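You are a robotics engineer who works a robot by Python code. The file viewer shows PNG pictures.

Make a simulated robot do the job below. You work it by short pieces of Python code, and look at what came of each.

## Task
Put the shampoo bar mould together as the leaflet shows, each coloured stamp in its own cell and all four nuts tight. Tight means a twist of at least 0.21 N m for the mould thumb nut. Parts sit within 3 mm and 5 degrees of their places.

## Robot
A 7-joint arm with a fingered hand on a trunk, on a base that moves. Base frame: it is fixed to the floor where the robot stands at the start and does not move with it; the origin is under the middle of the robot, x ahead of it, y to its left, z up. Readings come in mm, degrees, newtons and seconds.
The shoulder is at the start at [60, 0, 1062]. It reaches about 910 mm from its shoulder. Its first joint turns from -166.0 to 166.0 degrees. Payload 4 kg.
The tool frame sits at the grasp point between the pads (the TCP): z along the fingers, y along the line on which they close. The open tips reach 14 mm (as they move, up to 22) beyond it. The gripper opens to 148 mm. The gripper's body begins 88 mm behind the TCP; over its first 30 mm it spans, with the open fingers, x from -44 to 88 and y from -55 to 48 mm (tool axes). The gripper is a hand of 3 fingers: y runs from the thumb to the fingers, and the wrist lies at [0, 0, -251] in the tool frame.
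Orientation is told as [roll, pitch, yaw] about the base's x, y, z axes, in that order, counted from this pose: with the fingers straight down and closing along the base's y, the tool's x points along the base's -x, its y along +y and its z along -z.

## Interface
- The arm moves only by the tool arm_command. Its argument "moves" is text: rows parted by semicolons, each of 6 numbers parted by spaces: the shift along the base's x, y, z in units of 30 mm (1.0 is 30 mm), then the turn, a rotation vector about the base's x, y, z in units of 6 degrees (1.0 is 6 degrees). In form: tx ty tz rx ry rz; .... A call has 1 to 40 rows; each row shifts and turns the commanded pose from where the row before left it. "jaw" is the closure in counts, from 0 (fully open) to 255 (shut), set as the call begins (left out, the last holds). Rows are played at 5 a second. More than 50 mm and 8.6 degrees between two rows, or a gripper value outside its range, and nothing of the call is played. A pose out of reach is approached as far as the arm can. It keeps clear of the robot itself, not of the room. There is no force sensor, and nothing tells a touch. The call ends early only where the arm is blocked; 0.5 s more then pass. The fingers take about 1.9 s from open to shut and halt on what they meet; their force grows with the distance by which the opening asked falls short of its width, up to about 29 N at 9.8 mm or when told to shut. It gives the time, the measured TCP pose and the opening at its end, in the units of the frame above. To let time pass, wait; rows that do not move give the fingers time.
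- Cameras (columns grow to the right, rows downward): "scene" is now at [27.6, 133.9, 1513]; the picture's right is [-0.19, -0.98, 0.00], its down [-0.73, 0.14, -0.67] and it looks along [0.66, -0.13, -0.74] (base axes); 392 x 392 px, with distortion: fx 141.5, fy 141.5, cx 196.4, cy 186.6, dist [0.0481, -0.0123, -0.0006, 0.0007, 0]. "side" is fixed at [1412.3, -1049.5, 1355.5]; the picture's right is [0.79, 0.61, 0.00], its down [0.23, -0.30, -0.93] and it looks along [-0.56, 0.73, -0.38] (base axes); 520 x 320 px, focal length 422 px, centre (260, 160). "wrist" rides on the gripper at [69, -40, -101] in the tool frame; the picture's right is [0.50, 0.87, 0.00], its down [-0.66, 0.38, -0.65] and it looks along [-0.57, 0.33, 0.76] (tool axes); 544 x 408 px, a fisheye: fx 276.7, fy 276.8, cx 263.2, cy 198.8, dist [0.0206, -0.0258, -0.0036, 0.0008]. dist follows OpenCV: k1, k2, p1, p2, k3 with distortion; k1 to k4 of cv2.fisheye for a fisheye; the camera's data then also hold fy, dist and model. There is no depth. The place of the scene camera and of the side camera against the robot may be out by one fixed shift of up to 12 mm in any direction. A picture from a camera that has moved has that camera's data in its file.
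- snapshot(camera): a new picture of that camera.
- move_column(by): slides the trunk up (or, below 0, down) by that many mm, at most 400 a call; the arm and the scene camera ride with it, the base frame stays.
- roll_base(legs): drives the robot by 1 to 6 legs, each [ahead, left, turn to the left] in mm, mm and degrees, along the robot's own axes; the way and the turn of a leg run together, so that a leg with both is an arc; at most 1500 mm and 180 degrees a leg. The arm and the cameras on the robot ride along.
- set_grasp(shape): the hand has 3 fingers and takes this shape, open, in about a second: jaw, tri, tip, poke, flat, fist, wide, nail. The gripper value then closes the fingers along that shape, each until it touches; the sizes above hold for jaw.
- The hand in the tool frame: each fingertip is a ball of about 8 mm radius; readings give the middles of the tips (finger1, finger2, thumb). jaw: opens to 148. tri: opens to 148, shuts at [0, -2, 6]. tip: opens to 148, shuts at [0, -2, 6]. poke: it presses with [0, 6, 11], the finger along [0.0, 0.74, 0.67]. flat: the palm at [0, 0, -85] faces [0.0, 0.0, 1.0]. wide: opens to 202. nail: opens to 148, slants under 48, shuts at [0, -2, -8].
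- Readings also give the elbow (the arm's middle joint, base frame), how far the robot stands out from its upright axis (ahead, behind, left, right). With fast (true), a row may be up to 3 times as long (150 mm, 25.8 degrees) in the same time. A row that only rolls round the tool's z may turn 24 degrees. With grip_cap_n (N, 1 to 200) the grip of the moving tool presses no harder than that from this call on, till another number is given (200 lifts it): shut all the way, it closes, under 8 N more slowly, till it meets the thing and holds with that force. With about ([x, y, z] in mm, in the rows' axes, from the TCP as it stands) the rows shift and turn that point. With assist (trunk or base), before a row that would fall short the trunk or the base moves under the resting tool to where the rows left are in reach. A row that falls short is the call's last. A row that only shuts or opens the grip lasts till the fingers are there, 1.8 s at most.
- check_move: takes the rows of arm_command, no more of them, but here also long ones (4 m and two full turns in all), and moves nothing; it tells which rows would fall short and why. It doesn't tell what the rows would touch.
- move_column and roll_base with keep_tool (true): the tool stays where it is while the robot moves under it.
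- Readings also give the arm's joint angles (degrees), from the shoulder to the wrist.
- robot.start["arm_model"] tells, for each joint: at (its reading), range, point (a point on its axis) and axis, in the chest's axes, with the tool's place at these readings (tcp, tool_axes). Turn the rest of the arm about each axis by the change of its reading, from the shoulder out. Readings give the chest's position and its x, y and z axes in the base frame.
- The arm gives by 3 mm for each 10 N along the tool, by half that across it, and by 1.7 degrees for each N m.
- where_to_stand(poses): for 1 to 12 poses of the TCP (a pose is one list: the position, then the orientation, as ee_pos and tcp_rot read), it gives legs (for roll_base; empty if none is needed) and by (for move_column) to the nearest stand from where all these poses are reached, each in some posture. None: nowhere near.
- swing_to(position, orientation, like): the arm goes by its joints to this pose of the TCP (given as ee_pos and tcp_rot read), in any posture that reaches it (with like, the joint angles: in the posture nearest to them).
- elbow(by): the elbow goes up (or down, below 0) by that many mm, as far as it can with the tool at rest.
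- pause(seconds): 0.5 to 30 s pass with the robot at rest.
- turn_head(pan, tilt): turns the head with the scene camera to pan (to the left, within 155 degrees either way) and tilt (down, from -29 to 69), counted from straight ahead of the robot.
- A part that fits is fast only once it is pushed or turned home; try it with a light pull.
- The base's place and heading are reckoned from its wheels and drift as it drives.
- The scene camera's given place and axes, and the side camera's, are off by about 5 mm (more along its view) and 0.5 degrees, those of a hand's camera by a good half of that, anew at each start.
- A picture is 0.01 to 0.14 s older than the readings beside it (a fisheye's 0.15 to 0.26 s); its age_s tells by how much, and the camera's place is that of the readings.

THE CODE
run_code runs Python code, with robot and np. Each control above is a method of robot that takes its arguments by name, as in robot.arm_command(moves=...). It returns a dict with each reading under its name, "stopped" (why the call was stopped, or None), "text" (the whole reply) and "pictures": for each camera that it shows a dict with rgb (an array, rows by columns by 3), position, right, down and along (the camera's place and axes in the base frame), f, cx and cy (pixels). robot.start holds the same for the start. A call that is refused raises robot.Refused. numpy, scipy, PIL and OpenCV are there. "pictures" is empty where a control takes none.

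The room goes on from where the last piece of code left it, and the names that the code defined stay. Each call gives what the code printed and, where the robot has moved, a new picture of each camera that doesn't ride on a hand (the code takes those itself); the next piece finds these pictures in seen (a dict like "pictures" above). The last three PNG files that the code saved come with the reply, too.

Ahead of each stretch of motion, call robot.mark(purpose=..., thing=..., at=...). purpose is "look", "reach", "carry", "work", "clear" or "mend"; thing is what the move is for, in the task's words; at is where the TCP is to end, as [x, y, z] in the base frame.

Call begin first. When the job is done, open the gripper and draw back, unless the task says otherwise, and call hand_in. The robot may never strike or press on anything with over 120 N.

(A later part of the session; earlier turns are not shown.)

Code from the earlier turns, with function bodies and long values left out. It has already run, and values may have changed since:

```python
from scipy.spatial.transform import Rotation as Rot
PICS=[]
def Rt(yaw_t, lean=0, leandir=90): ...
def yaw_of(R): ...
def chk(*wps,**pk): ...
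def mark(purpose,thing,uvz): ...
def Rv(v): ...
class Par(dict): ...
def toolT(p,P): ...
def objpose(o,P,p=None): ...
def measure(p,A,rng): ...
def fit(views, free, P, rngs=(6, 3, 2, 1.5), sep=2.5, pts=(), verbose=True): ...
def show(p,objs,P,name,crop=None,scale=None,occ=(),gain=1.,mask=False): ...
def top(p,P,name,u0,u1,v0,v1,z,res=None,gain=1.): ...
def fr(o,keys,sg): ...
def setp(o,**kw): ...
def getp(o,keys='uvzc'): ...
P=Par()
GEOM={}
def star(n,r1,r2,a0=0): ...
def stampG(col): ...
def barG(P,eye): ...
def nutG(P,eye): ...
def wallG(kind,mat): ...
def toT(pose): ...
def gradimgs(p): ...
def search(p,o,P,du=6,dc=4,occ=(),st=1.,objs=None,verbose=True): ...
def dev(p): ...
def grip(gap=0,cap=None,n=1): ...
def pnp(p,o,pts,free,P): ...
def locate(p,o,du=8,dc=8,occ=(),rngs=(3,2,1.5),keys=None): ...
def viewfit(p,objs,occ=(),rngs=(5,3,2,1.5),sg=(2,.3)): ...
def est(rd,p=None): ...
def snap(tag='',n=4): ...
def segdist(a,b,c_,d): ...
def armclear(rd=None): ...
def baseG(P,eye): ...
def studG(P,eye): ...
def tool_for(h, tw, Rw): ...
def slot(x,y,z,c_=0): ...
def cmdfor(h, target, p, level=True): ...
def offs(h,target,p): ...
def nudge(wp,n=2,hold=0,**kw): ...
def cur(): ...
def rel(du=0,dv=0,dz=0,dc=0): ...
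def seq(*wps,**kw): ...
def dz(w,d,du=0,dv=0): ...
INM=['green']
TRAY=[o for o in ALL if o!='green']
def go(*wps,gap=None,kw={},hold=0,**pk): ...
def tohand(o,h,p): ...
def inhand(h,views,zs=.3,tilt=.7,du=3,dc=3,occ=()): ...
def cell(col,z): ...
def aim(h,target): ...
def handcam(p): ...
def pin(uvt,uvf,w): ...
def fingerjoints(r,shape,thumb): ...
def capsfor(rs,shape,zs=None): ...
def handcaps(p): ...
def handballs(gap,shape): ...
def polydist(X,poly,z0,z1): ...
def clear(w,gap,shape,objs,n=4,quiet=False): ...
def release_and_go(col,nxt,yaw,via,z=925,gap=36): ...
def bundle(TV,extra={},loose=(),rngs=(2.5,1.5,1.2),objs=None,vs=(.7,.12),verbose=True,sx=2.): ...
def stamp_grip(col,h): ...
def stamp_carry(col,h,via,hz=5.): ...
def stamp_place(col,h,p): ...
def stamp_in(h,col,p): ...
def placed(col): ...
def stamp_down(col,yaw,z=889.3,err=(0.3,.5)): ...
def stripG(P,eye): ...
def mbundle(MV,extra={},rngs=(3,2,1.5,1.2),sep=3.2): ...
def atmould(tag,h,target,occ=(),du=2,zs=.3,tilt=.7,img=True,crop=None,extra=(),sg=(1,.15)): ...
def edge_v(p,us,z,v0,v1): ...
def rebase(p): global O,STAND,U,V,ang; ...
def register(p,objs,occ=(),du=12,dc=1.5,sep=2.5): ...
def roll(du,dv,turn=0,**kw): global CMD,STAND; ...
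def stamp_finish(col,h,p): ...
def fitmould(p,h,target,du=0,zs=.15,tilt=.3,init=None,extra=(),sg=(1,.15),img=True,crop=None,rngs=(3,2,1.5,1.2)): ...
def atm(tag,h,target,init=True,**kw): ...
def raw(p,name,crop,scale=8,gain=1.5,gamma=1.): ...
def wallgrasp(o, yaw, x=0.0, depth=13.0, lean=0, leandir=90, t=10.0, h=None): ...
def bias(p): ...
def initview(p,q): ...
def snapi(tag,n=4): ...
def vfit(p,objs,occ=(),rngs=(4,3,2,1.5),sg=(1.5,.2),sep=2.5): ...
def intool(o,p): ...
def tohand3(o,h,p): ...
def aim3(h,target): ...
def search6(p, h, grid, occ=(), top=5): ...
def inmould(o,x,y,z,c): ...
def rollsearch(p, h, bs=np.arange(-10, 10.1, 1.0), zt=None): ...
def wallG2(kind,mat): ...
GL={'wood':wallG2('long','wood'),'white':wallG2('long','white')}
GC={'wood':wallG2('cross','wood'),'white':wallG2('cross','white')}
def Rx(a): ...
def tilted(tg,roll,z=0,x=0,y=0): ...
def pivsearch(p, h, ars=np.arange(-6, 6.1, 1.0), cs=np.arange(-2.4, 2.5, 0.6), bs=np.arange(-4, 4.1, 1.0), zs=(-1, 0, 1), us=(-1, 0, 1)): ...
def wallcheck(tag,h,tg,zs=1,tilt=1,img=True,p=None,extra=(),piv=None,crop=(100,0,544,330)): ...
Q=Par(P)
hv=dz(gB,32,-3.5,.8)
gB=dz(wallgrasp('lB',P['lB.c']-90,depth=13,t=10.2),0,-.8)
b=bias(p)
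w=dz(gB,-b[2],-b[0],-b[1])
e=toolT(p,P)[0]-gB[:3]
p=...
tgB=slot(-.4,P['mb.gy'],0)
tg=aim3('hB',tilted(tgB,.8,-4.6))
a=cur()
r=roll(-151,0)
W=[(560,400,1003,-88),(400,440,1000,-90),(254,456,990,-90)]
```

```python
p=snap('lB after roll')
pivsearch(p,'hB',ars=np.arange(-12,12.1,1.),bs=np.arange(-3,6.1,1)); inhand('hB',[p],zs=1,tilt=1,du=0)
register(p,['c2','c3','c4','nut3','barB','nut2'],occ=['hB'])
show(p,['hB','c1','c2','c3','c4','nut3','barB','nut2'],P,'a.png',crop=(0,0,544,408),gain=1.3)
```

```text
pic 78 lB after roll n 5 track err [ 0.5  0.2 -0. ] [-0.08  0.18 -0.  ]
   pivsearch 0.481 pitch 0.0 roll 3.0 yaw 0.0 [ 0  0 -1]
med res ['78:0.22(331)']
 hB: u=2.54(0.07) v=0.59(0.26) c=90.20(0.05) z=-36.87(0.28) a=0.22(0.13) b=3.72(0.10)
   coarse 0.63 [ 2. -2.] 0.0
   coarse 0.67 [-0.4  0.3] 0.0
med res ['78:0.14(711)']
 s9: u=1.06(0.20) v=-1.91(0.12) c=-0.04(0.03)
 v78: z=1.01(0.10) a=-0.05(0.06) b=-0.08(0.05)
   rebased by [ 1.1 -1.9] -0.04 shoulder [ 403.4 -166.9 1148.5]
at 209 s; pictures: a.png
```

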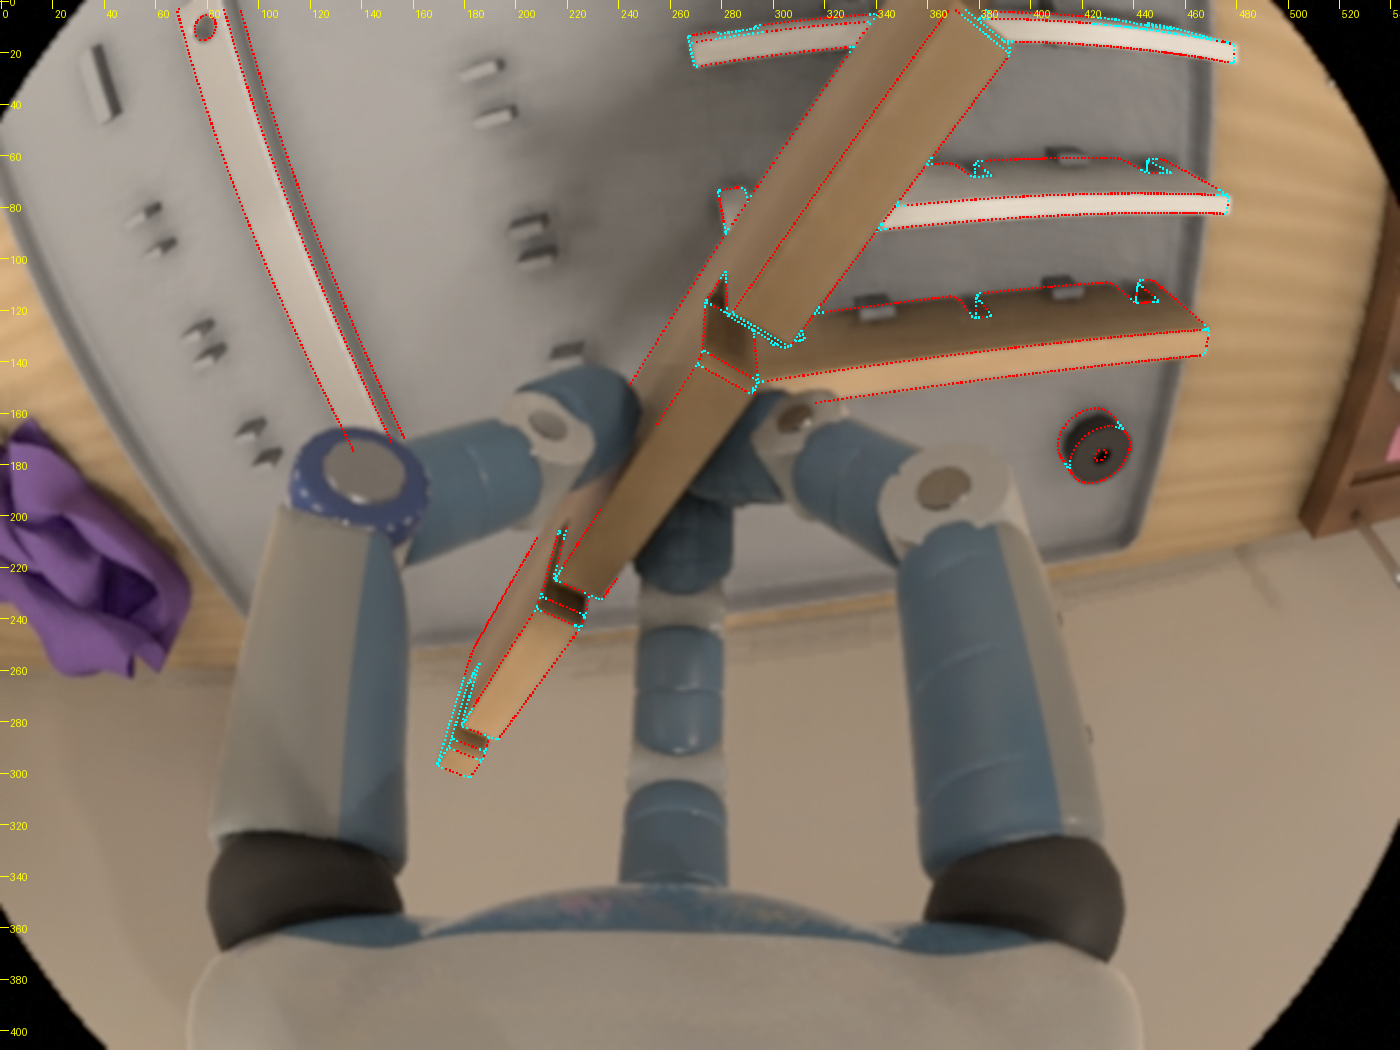

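```python
tg=aim3('hB',tilted(tgB,P['hB.b'],10)); tg=(*tg[:3],Rt(yaw_of(tg[3]))); print(np.round(tg[:3],1),yaw_of(tg[3])); clear(dz(tg,-15),38,'jaw',['studs']+INM)
W=[(560,400,1003,-88),(400,446,998,-90),dz(tg,36,6,-6),dz(tg,18),tg]
print(chk(*W,dz(tg,-15),blend=40))
r=go(*W,blend=40,acc=8,vend=4.5,hold=2); armclear()
p=snap('lB hover')
for x,v_ in zip('uvzabc',(-.3,0,0,0.05,-.1,.05)): P['v%d.'%p['id']+x]=v_
p,d,e=wallcheck('','hB',tgB,p=p,piv=dict(ars=[-2,-1,0,1,2],bs=[-2,-1,0,1,2]))
```

```text
[254.7 472.1 946.4] -90.40002452459478
   clear [(7.3, 'green', 'f2.2'), (19.2, 'lW', 'f2.1'), (21.0, 'WALL', 'body-95'), (30.6, 'purple', 'f0.2')]
every row is in reach
fingertips at the last pose, as now bent (base frame): [[742.0, 63.0, 929.0], [751.0, 55.0, 929.0], [732.0, 44.0, 927.0]]
t 213.4 cmd [254.7 472.1 946.4] yaw -90.4 err [ 1.5  0.1 -0.7] [0.1 0.2 0.1] gap 15.5 q [-3.1, 73.8, -30.4, 28.5, 29.6, 81.2, 6.0]  
   elbow [ 308.  149. 1215.] axis distance to leaflet top: upper 104 fore 63 hand 243
  pic 79 lB hover n 5 track err [ 2.6 -0.2  0.3] [0.15 0.16 0.13]
   pivsearch 0.552 pitch -1 roll 0 yaw 0.0 [0 0 0]
med res ['79:0.19(428)']
 v79: u=-0.07(0.07) v=0.78(0.07) z=-1.15(0.12) a=-0.15(0.06) b=-0.15(0.05) c=0.16(0.03)
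med res ['79:0.12(321)']
 hB: u=2.50(0.07) v=0.71(0.24) c=90.29(0.04) z=-35.93(0.25) a=1.18(0.13) b=4.12(0.08)
   offset [ 2.79  0.57 10.11] rot [ 4.11 -1.2   0.39]
med res ['79:0.12(349)']
 hB: u=2.52(0.05) v=0.63(0.09) c=90.30(0.03) z=-35.83(0.12) a=1.16(0.09) b=4.14(0.07)
   offset [ 2.71  0.55 10.21] rot [ 4.14 -1.17  0.4 ]
   ends (target frame) [array([ 2.7, -0.2,  7.8]), array([ 2.7,  1.3, 12.6])] [[6.0, 6.4, 2.2], [-5.7, 6.3, 2.4], [-0.3, -14.9, 4.8]]
at 213 s; pictures: scene, side, a.png, b.png
```

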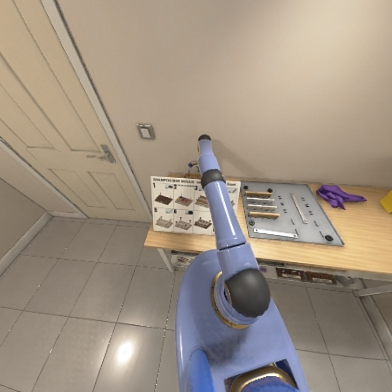

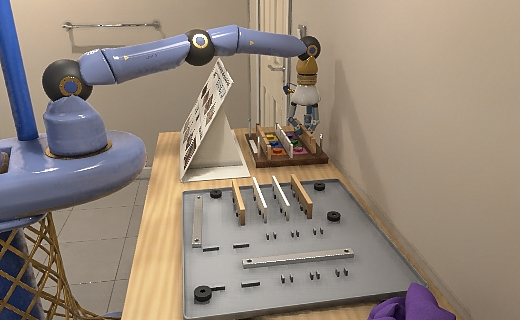

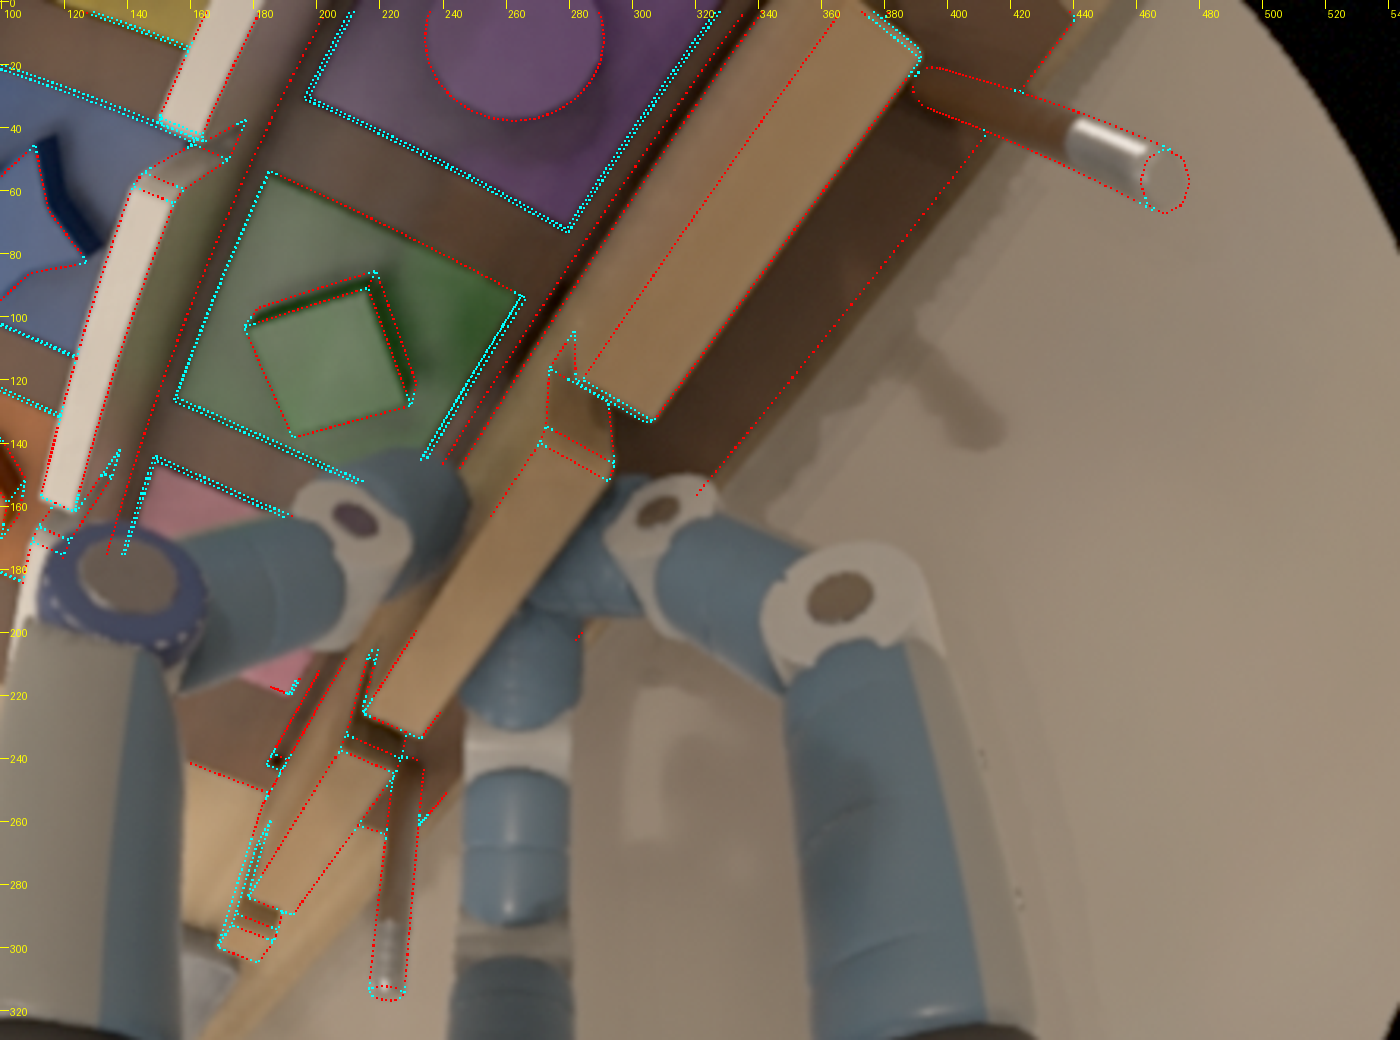

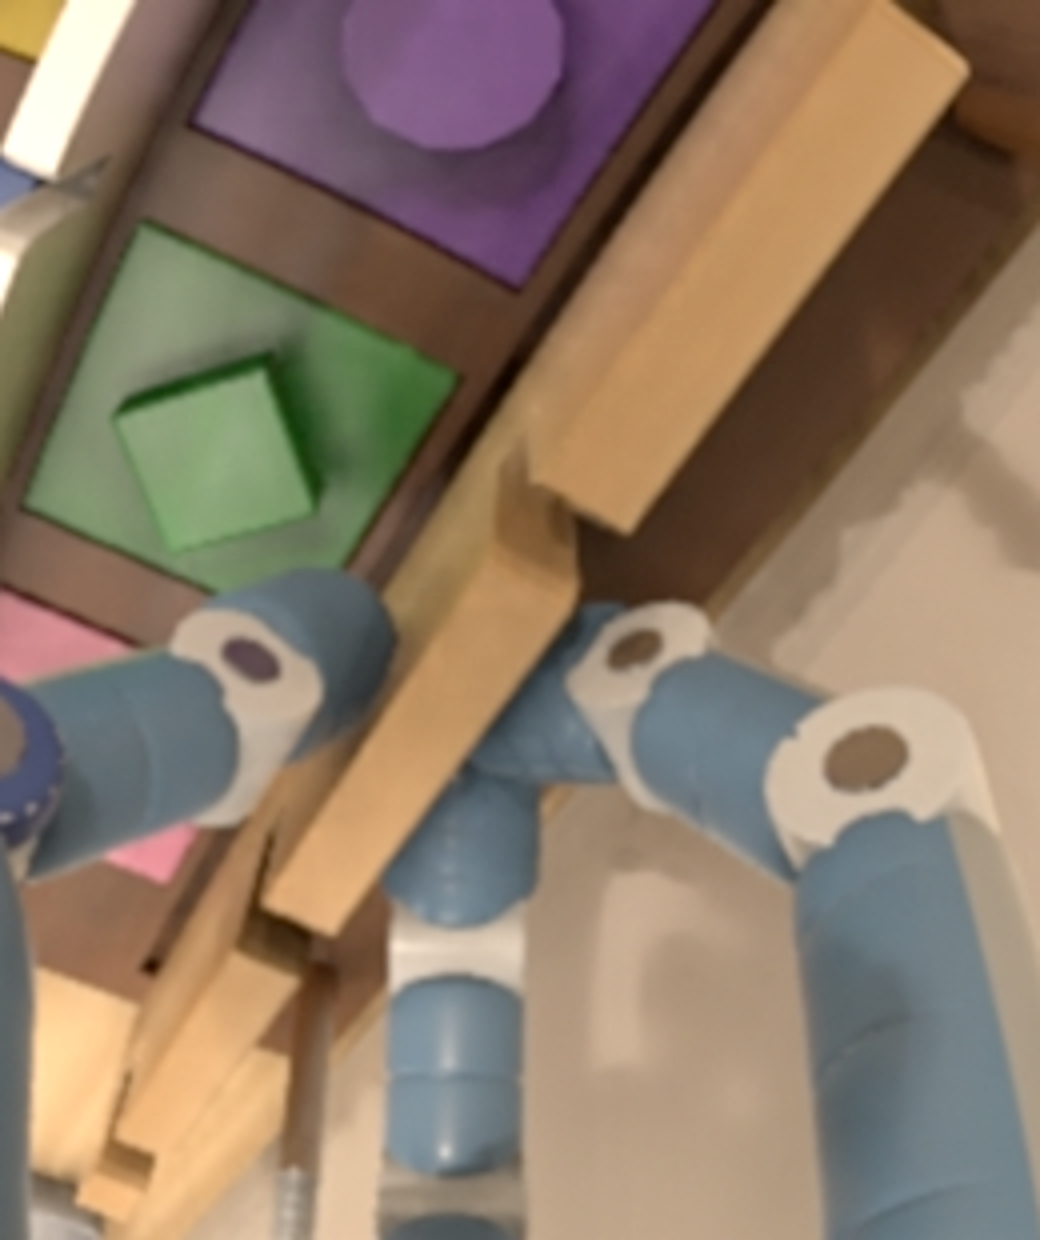

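```python
def cmdwall(h,tg,p,z,pitch=0.,roll=None,y=0.,x=0.):
    to,Ro=objpose(h,P,p); e=np.degrees(Rot.from_matrix(tg[1].T@Ro).as_rotvec()); roll=e[0] if roll is None else roll
    return cmdfor(h,(tg[0]+tg[1]@np.array([x,y,z]),tg[1]@Rv([roll,pitch,0])),p,level=False)
w=cmdwall('hB',tgB,p,2.6,pitch=-.3,roll=3.6); print(chk(w,dz(w,-8)))
go(w,vmax=5,acc=5,vend=3,hold=2); armclear()
p,d,e=wallcheck('lB hover 2','hB',tgB,zs=.4,tilt=.4,extra=['lW'])
```

```text
every row is in reach
fingertips at the last pose, as now bent (base frame): [[741.0, 64.0, 929.0], [749.0, 56.0, 929.0], [730.0, 45.0, 927.0]]
t 214.5 cmd [252.5 471.9 938.8] yaw -90.8 err [0.9 0.1 0.6] [0.05 0.14 0.08] gap 15.6 q [-2.5, 75.1, -29.7, 27.0, 30.1, 81.7, 6.8]  
   elbow [ 311.  151. 1207.] axis distance to leaflet top: upper 97 fore 55 hand 244
  pic 80 lB hover 2 n 5 track err [ 1.6 -0.6  0. ] [0.03 0.17 0.02]
med res ['80:0.15(566)']
 v80: u=-0.94(0.05) v=0.24(0.03) z=-0.28(0.08) a=-0.17(0.03) b=-0.15(0.04) c=0.18(0.02)
med res ['80:0.12(264)']
 hB: u=2.22(0.13) v=0.57(0.22) c=90.36(0.05) z=-35.73(0.22) a=1.08(0.13) b=4.55(0.14)
   offset [-1.9  -0.68  3.27] rot [ 3.87 -0.24 -0.03]
med res ['80:0.14(268)']
 hB: u=2.24(0.18) v=0.61(0.09) c=90.34(0.04) z=-35.75(0.11) a=1.10(0.09) b=4.53(0.24)
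   offset [-1.86 -0.7   3.25] rot [ 3.85 -0.26 -0.05]
   ends (target frame) [array([-1.9, -0.6,  2.7]), array([-1.9, -0.8,  3.7])] [[6.0, 6.4, 2.2], [-5.7, 6.3, 2.4], [-0.3, -14.9, 4.8]]
at 215 s; pictures: scene, side, a.png, b.png
```

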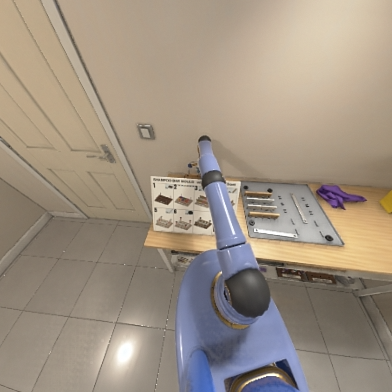

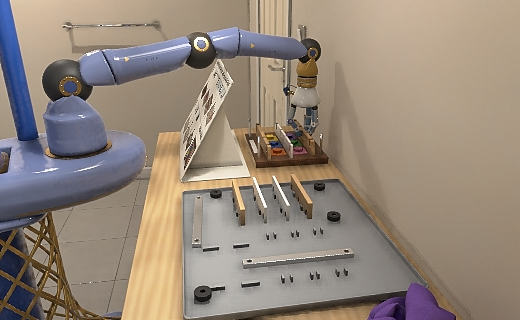

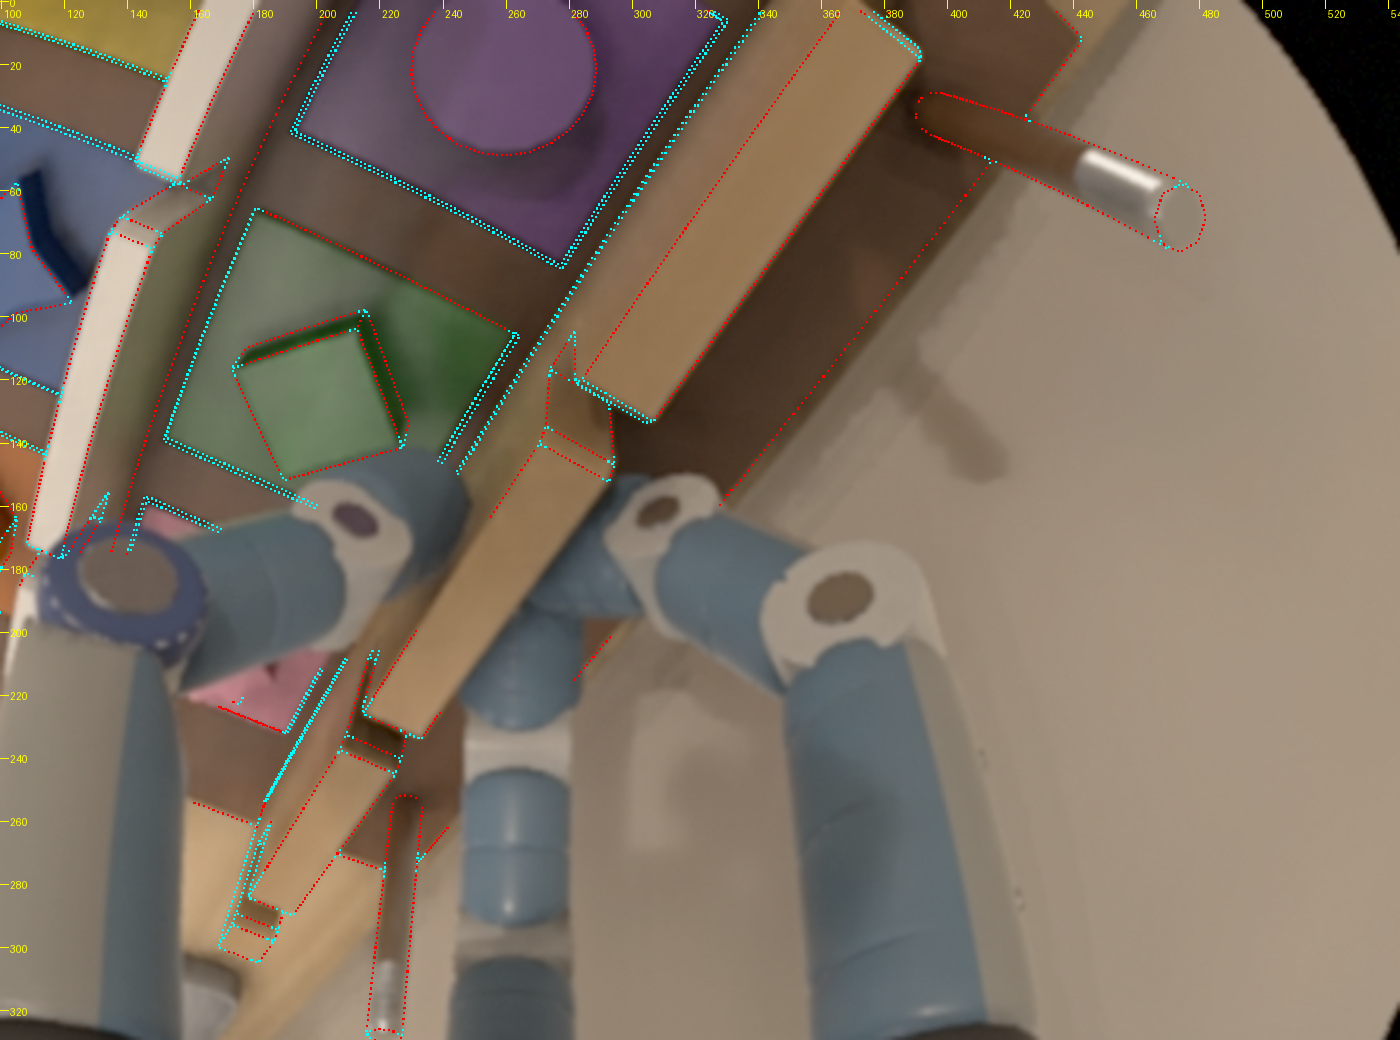

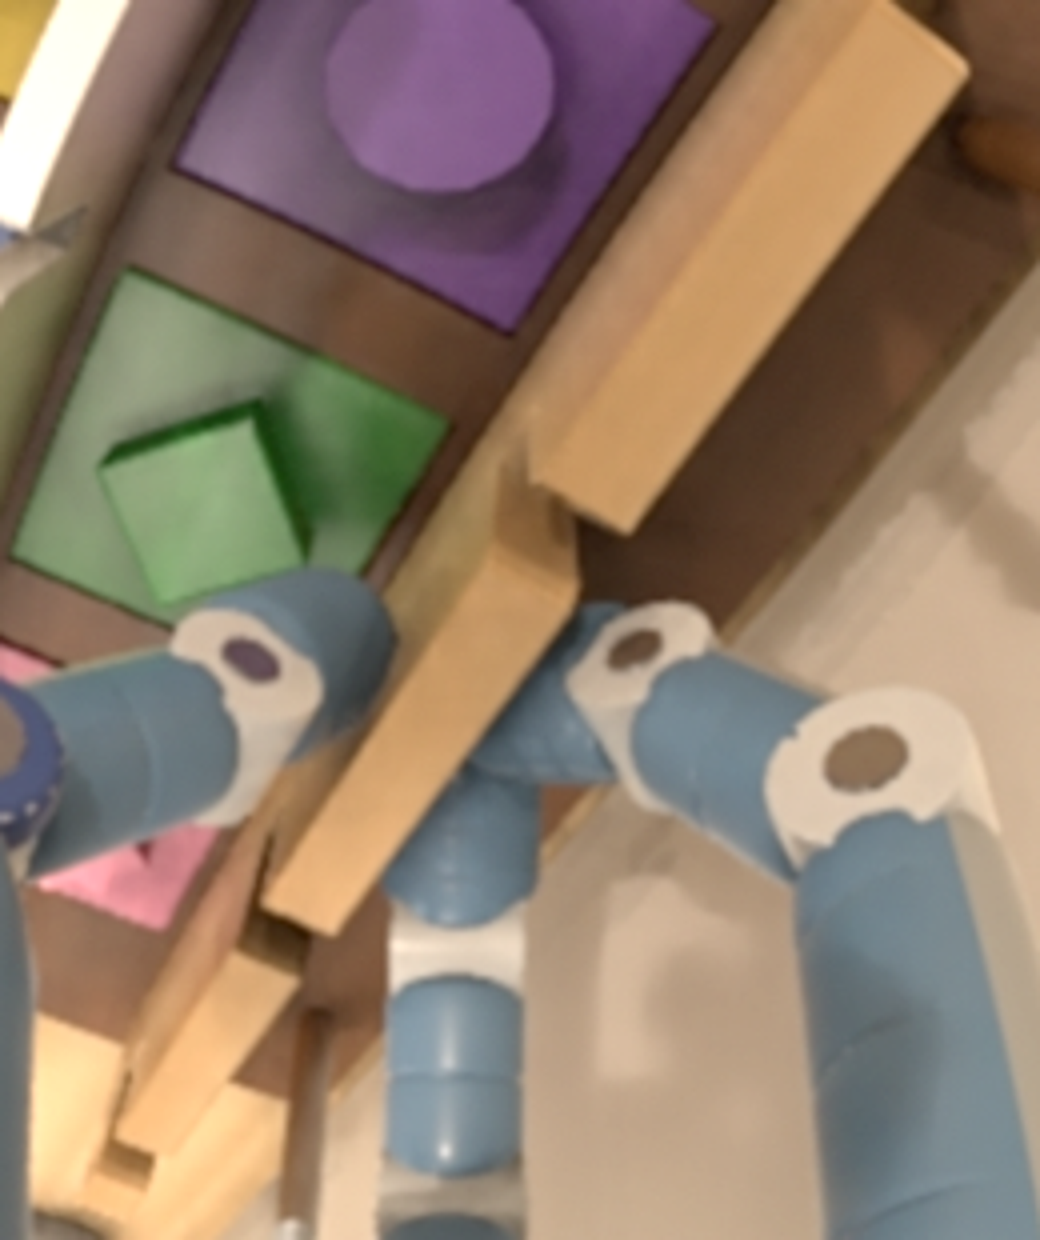

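```python
def ends(h,tg,p):
    L=P['long.l']/2 if GEOM[h] in GL.values() else P['cross.so'] if GEOM[h] in GC.values() else P['bar.hs']/2
    to,Ro=objpose(h,P,p); return np.array([tg[1].T@(to+Ro@[s*L,0,0]-tg[0])-[s*L,0,0] for s in(-1,1)])
w=cmdfor('hB',tilted(tgB,0,1.7,y=.1),p,level=True); nudge(w,1,hold=2)
p,d,e=wallcheck('lB hover 3','hB',tgB,zs=.3,tilt=.3,extra=['lW'],img=False); E=ends('hB',tgB,p)
if np.abs(E[:,1]).max()<.5 and abs(E[0,0])<1.0:
    a=rel(du=-.5*E[0,0],dv=-.5*E[:,1].mean()); z=d[2]; r=seq(dz(a,-1),dz(a,-2.2),dz(a,-z-1.8),dz(a,-z-1.8),dz(a,-z-1.8))
    p,d,e=wallcheck('lB entering','hB',tgB,zs=.5,tilt=.5,extra=['lW'],img=False)
    if d[2]<-1:
        a=rel(dz=-4.6-d[2]); r=seq(dz(a,1.3),a,a,a); p,d,e=wallcheck('lB in','hB',tgB,zs=.5,tilt=.5,extra=['lW'],img=False)
show(p,['base','studs','strip','hB']+INM,P,'a.png',crop=(100,0,544,330),gain=1.5); armclear()
```

```text
t 215.2 cmd [254.4 472.7 937.2] yaw -90.7 err [ 1.5 -0.8 -0.1] [ 0.05  0.24 -0.07] gap 15.6 q [-2.3, 75.2, -29.7, 27.1, 30.1, 81.5, 6.5]  
  pic 81 lB hover 3 n 5 track err [ 2.3 -1.1 -0.1] [ 0.04  0.2  -0.07]
med res ['81:0.12(534)']
 v81: u=-1.13(0.05) v=0.65(0.03) z=-0.52(0.07) a=-0.16(0.03) b=-0.18(0.04) c=0.20(0.02)
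med res ['81:0.13(241)']
 hB: u=2.26(0.19) v=0.52(0.20) c=90.35(0.05) z=-35.69(0.20) a=1.08(0.12) b=4.53(0.22)
   offset [ 0.42 -0.03  1.4 ] rot [ 3.87 -0.23 -0.07]
med res ['81:0.14(271)']
 hB: u=2.24(0.16) v=0.60(0.09) c=90.34(0.04) z=-35.74(0.11) a=1.10(0.09) b=4.54(0.21)
   offset [ 0.5  -0.02  1.35] rot [ 3.87 -0.26 -0.08]
   ends (target frame) [array([0.5, 0.2, 0.9]), array([ 0.5, -0.2,  1.8])] [[6.0, 6.4, 2.2], [-5.7, 6.3, 2.4], [-0.3, -14.9, 4.8]]
t 216.3 cmd [254.2 472.7 934.1] yaw -90.7 err [1.7 1.2 1.8] [ 0.15  0.23 -0.07] gap 15.8 q [-1.9, 76.1, -29.6, 25.2, 30.1, 82.1, 7.0]  
  pic 82 lB entering n 5 track err [1.7 0.6 1.8] [ 0.13  0.21 -0.05]
med res ['82:0.14(593)']
 v82: u=-0.26(0.05) v=0.28(0.03) z=-0.40(0.06) a=-0.16(0.03) b=-0.17(0.04) c=0.17(0.02)
med res ['82:0.11(299)']
 hB: u=2.50(0.06) v=0.40(0.22) c=90.35(0.05) z=-35.49(0.22) a=0.92(0.12) b=4.36(0.08)
   offset [0.26 1.12 0.43] rot [ 3.78 -0.05 -0.08]
med res ['82:0.12(355)']
 hB: u=2.46(0.05) v=0.46(0.08) c=90.39(0.03) z=-35.51(0.11) a=0.87(0.10) b=4.39(0.06)
   offset [0.33 1.17 0.41] rot [ 3.81 -0.01 -0.04]
   ends (target frame) [array([0.3, 1.3, 0.4]), array([0.3, 1.1, 0.4])] [[6.1, 5.5, 2.5], [-5.7, 6.3, 2.4], [-0.3, -14.9, 4.8]]
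   elbow [ 314.  153. 1201.] axis distance to leaflet top: upper 93 fore 51 hand 246
at 216 s; pictures: scene, side, a.png
```

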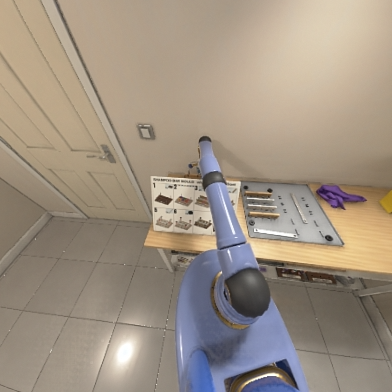

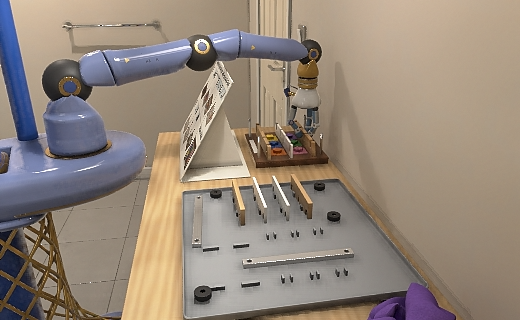

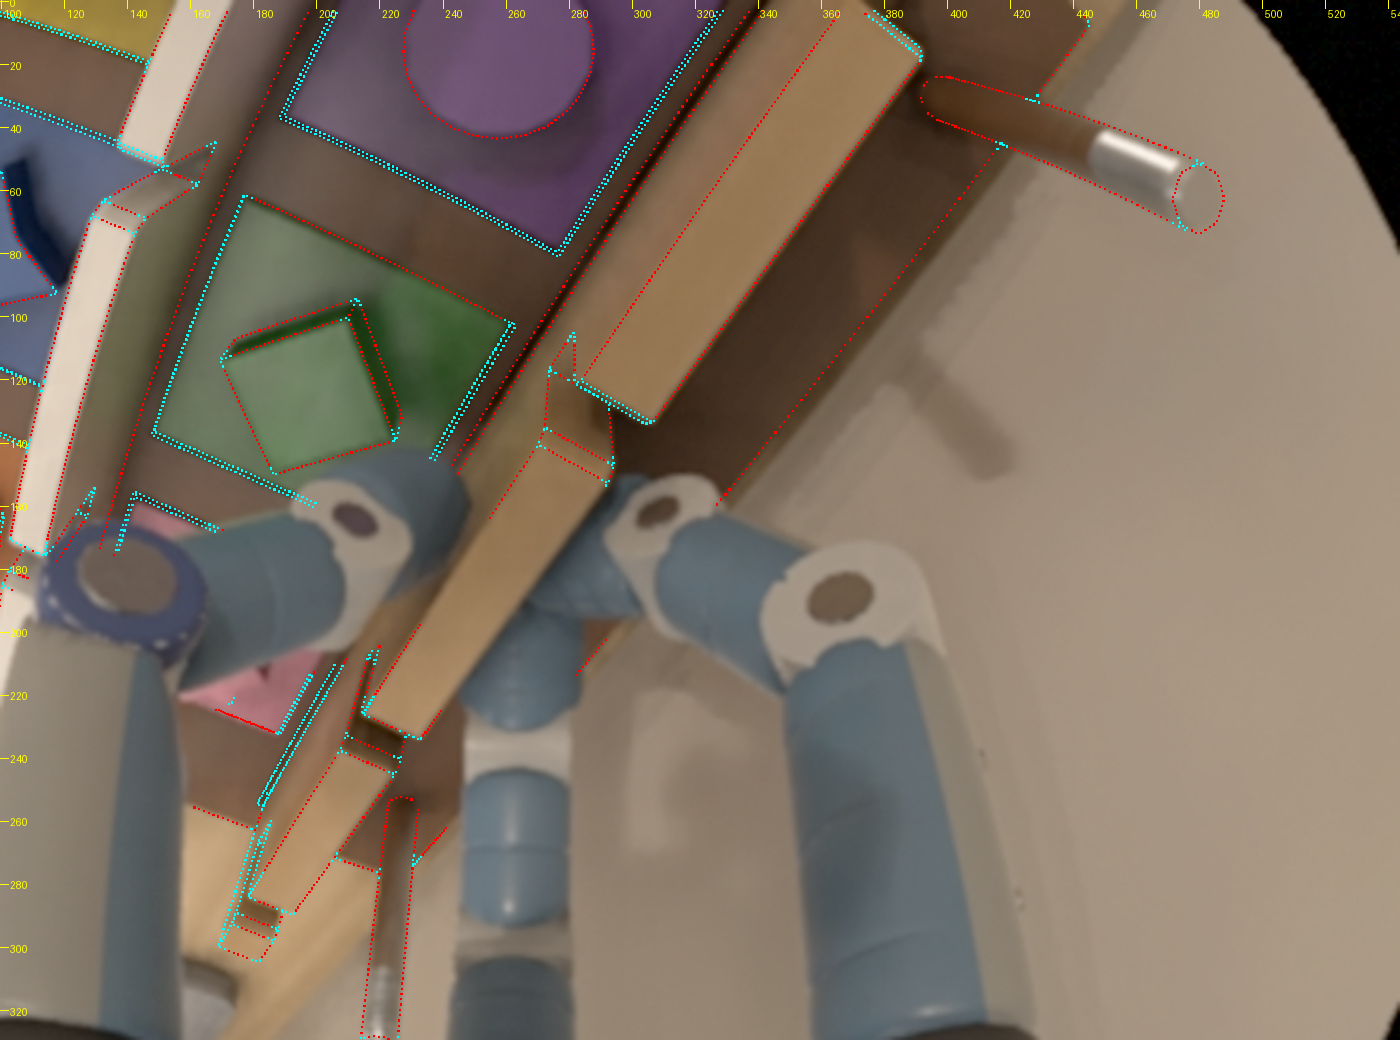

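```python
a=cur(); r=seq(dz(a,1.4,0,-.7),dz(a,1.4,0,-1.3),dz(a,.6,0,-1.4),dz(a,0,0,-1.4),dz(a,0,0,-1.4),dz(a,0,0,-1.4))
p,d,e=wallcheck('lB slide','hB',tgB,zs=.5,tilt=.5,extra=['lW'],img=False)
if d[2]<-1:
    a=rel(dz=-4.6-d[2]); r=seq(dz(a,1.3),a,a,a); p,d,e=wallcheck('lB in','hB',tgB,zs=.5,tilt=.5,extra=['lW'],img=False)
show(p,['base','studs','strip','hB']+INM,P,'a.png',crop=(100,0,544,330),gain=1.5); armclear()
```

```text
t 217.6 cmd [254.2 471.3 934.1] yaw -90.7 err [ 1.7  1.4 -0.1] [ 0.15  0.23 -0.07] gap 15.8 q [-2.6, 74.9, -29.6, 28.0, 30.0, 80.8, 6.4]  
  pic 83 lB slide n 5 track err [1.9 0.3 0.7] [ 0.16  0.18 -0.02]
med res ['83:0.14(538)']
 v83: u=-1.03(0.05) v=0.12(0.03) z=-0.38(0.07) a=-0.20(0.03) b=-0.13(0.04) c=0.15(0.02)
med res ['83:0.10(243)']
 hB: u=2.45(0.27) v=0.39(0.23) c=90.50(0.05) z=-35.58(0.23) a=1.02(0.13) b=4.54(0.31)
   offset [-0.31 -0.63 -0.66] rot [ 3.95 -0.15  0.08]
med res ['83:0.13(293)']
 hB: u=1.79(0.12) v=0.61(0.09) c=90.50(0.04) z=-35.66(0.11) a=1.07(0.10) b=5.32(0.16)
   offset [-0.09  0.02 -0.75] rot [ 4.73 -0.21  0.07]
   ends (target frame) [array([-0.1, -0.1, -1.2]), array([-0.1,  0.2, -0.4])] [[6.1, 5.5, 2.5], [-5.7, 6.3, 2.4], [-0.3, -14.9, 4.8]]
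   elbow [ 311.  151. 1208.] axis distance to leaflet top: upper 98 fore 56 hand 244
at 218 s; pictures: scene, side, a.png
```

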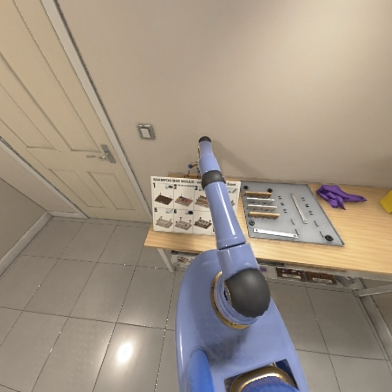

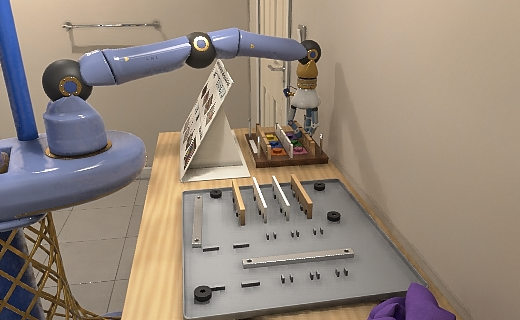

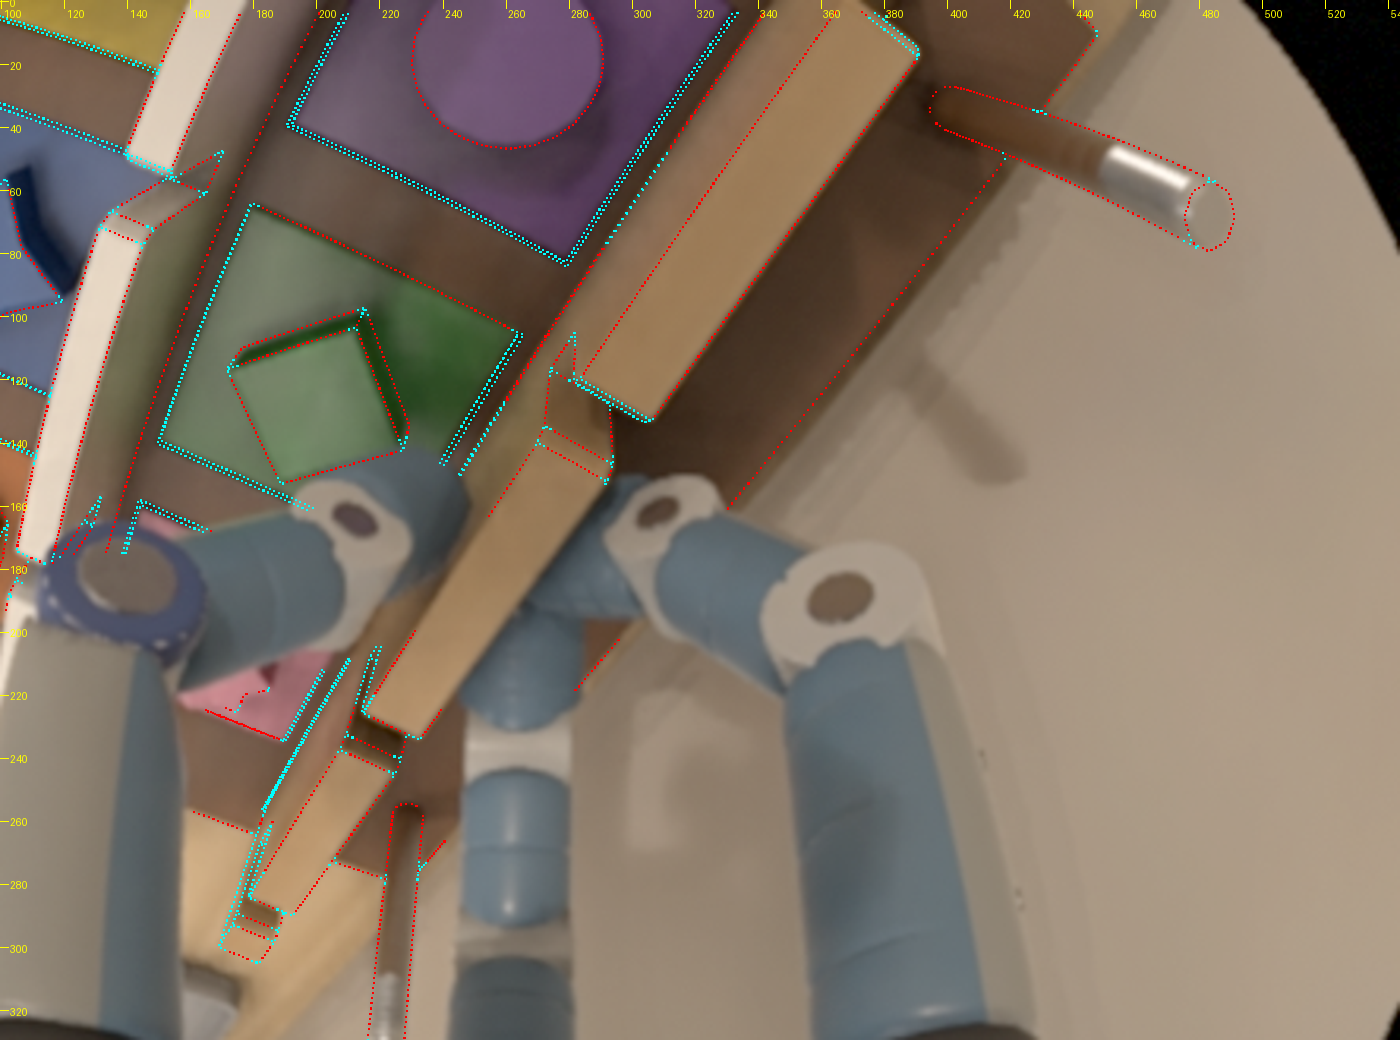

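```python
a=rel(dz=-3.9); r=seq(dz(a,2.6),dz(a,1.3),a,a,a); p,d,e=wallcheck('lB in','hB',tgB,zs=.5,tilt=.5,extra=['lW']); armclear()
```

```text
t 218.7 cmd [254.2 471.3 930.2] yaw -90.7 err [1.1 0.9 0.8] [ 0.15  0.23 -0.07] gap 15.9 q [-2.4, 75.7, -29.5, 27.0, 30.0, 81.0, 6.6]  
  pic 84 lB in n 5 track err [1.5 0.5 0.9] [ 0.13  0.21 -0.  ]
med res ['84:0.15(640)']
 v84: u=-0.83(0.04) v=0.49(0.03) z=-0.31(0.06) a=-0.21(0.03) b=-0.20(0.04) c=0.15(0.02)
med res ['84:0.11(320)']
 hB: u=1.64(0.07) v=0.73(0.20) c=90.49(0.04) z=-35.66(0.21) a=0.92(0.11) b=5.09(0.07)
   offset [-0.12  0.7  -4.4 ] rot [ 4.47 -0.09  0.09]
med res ['84:0.12(348)']
 hB: u=1.69(0.05) v=0.56(0.09) c=90.50(0.03) z=-35.49(0.12) a=0.86(0.09) b=5.12(0.06)
   offset [-0.29  0.65 -4.23] rot [ 4.5  -0.03  0.1 ]
   ends (target frame) [array([-0.3,  0.4, -4.3]), array([-0.3,  0.9, -4.2])] [[6.1, 5.5, 2.5], [-5.7, 6.3, 2.4], [-0.3, -14.9, 4.8]]
   elbow [ 311.  152. 1203.] axis distance to leaflet top: upper 95 fore 51 hand 245
at 219 s; pictures: scene, side, a.png, b.png
```

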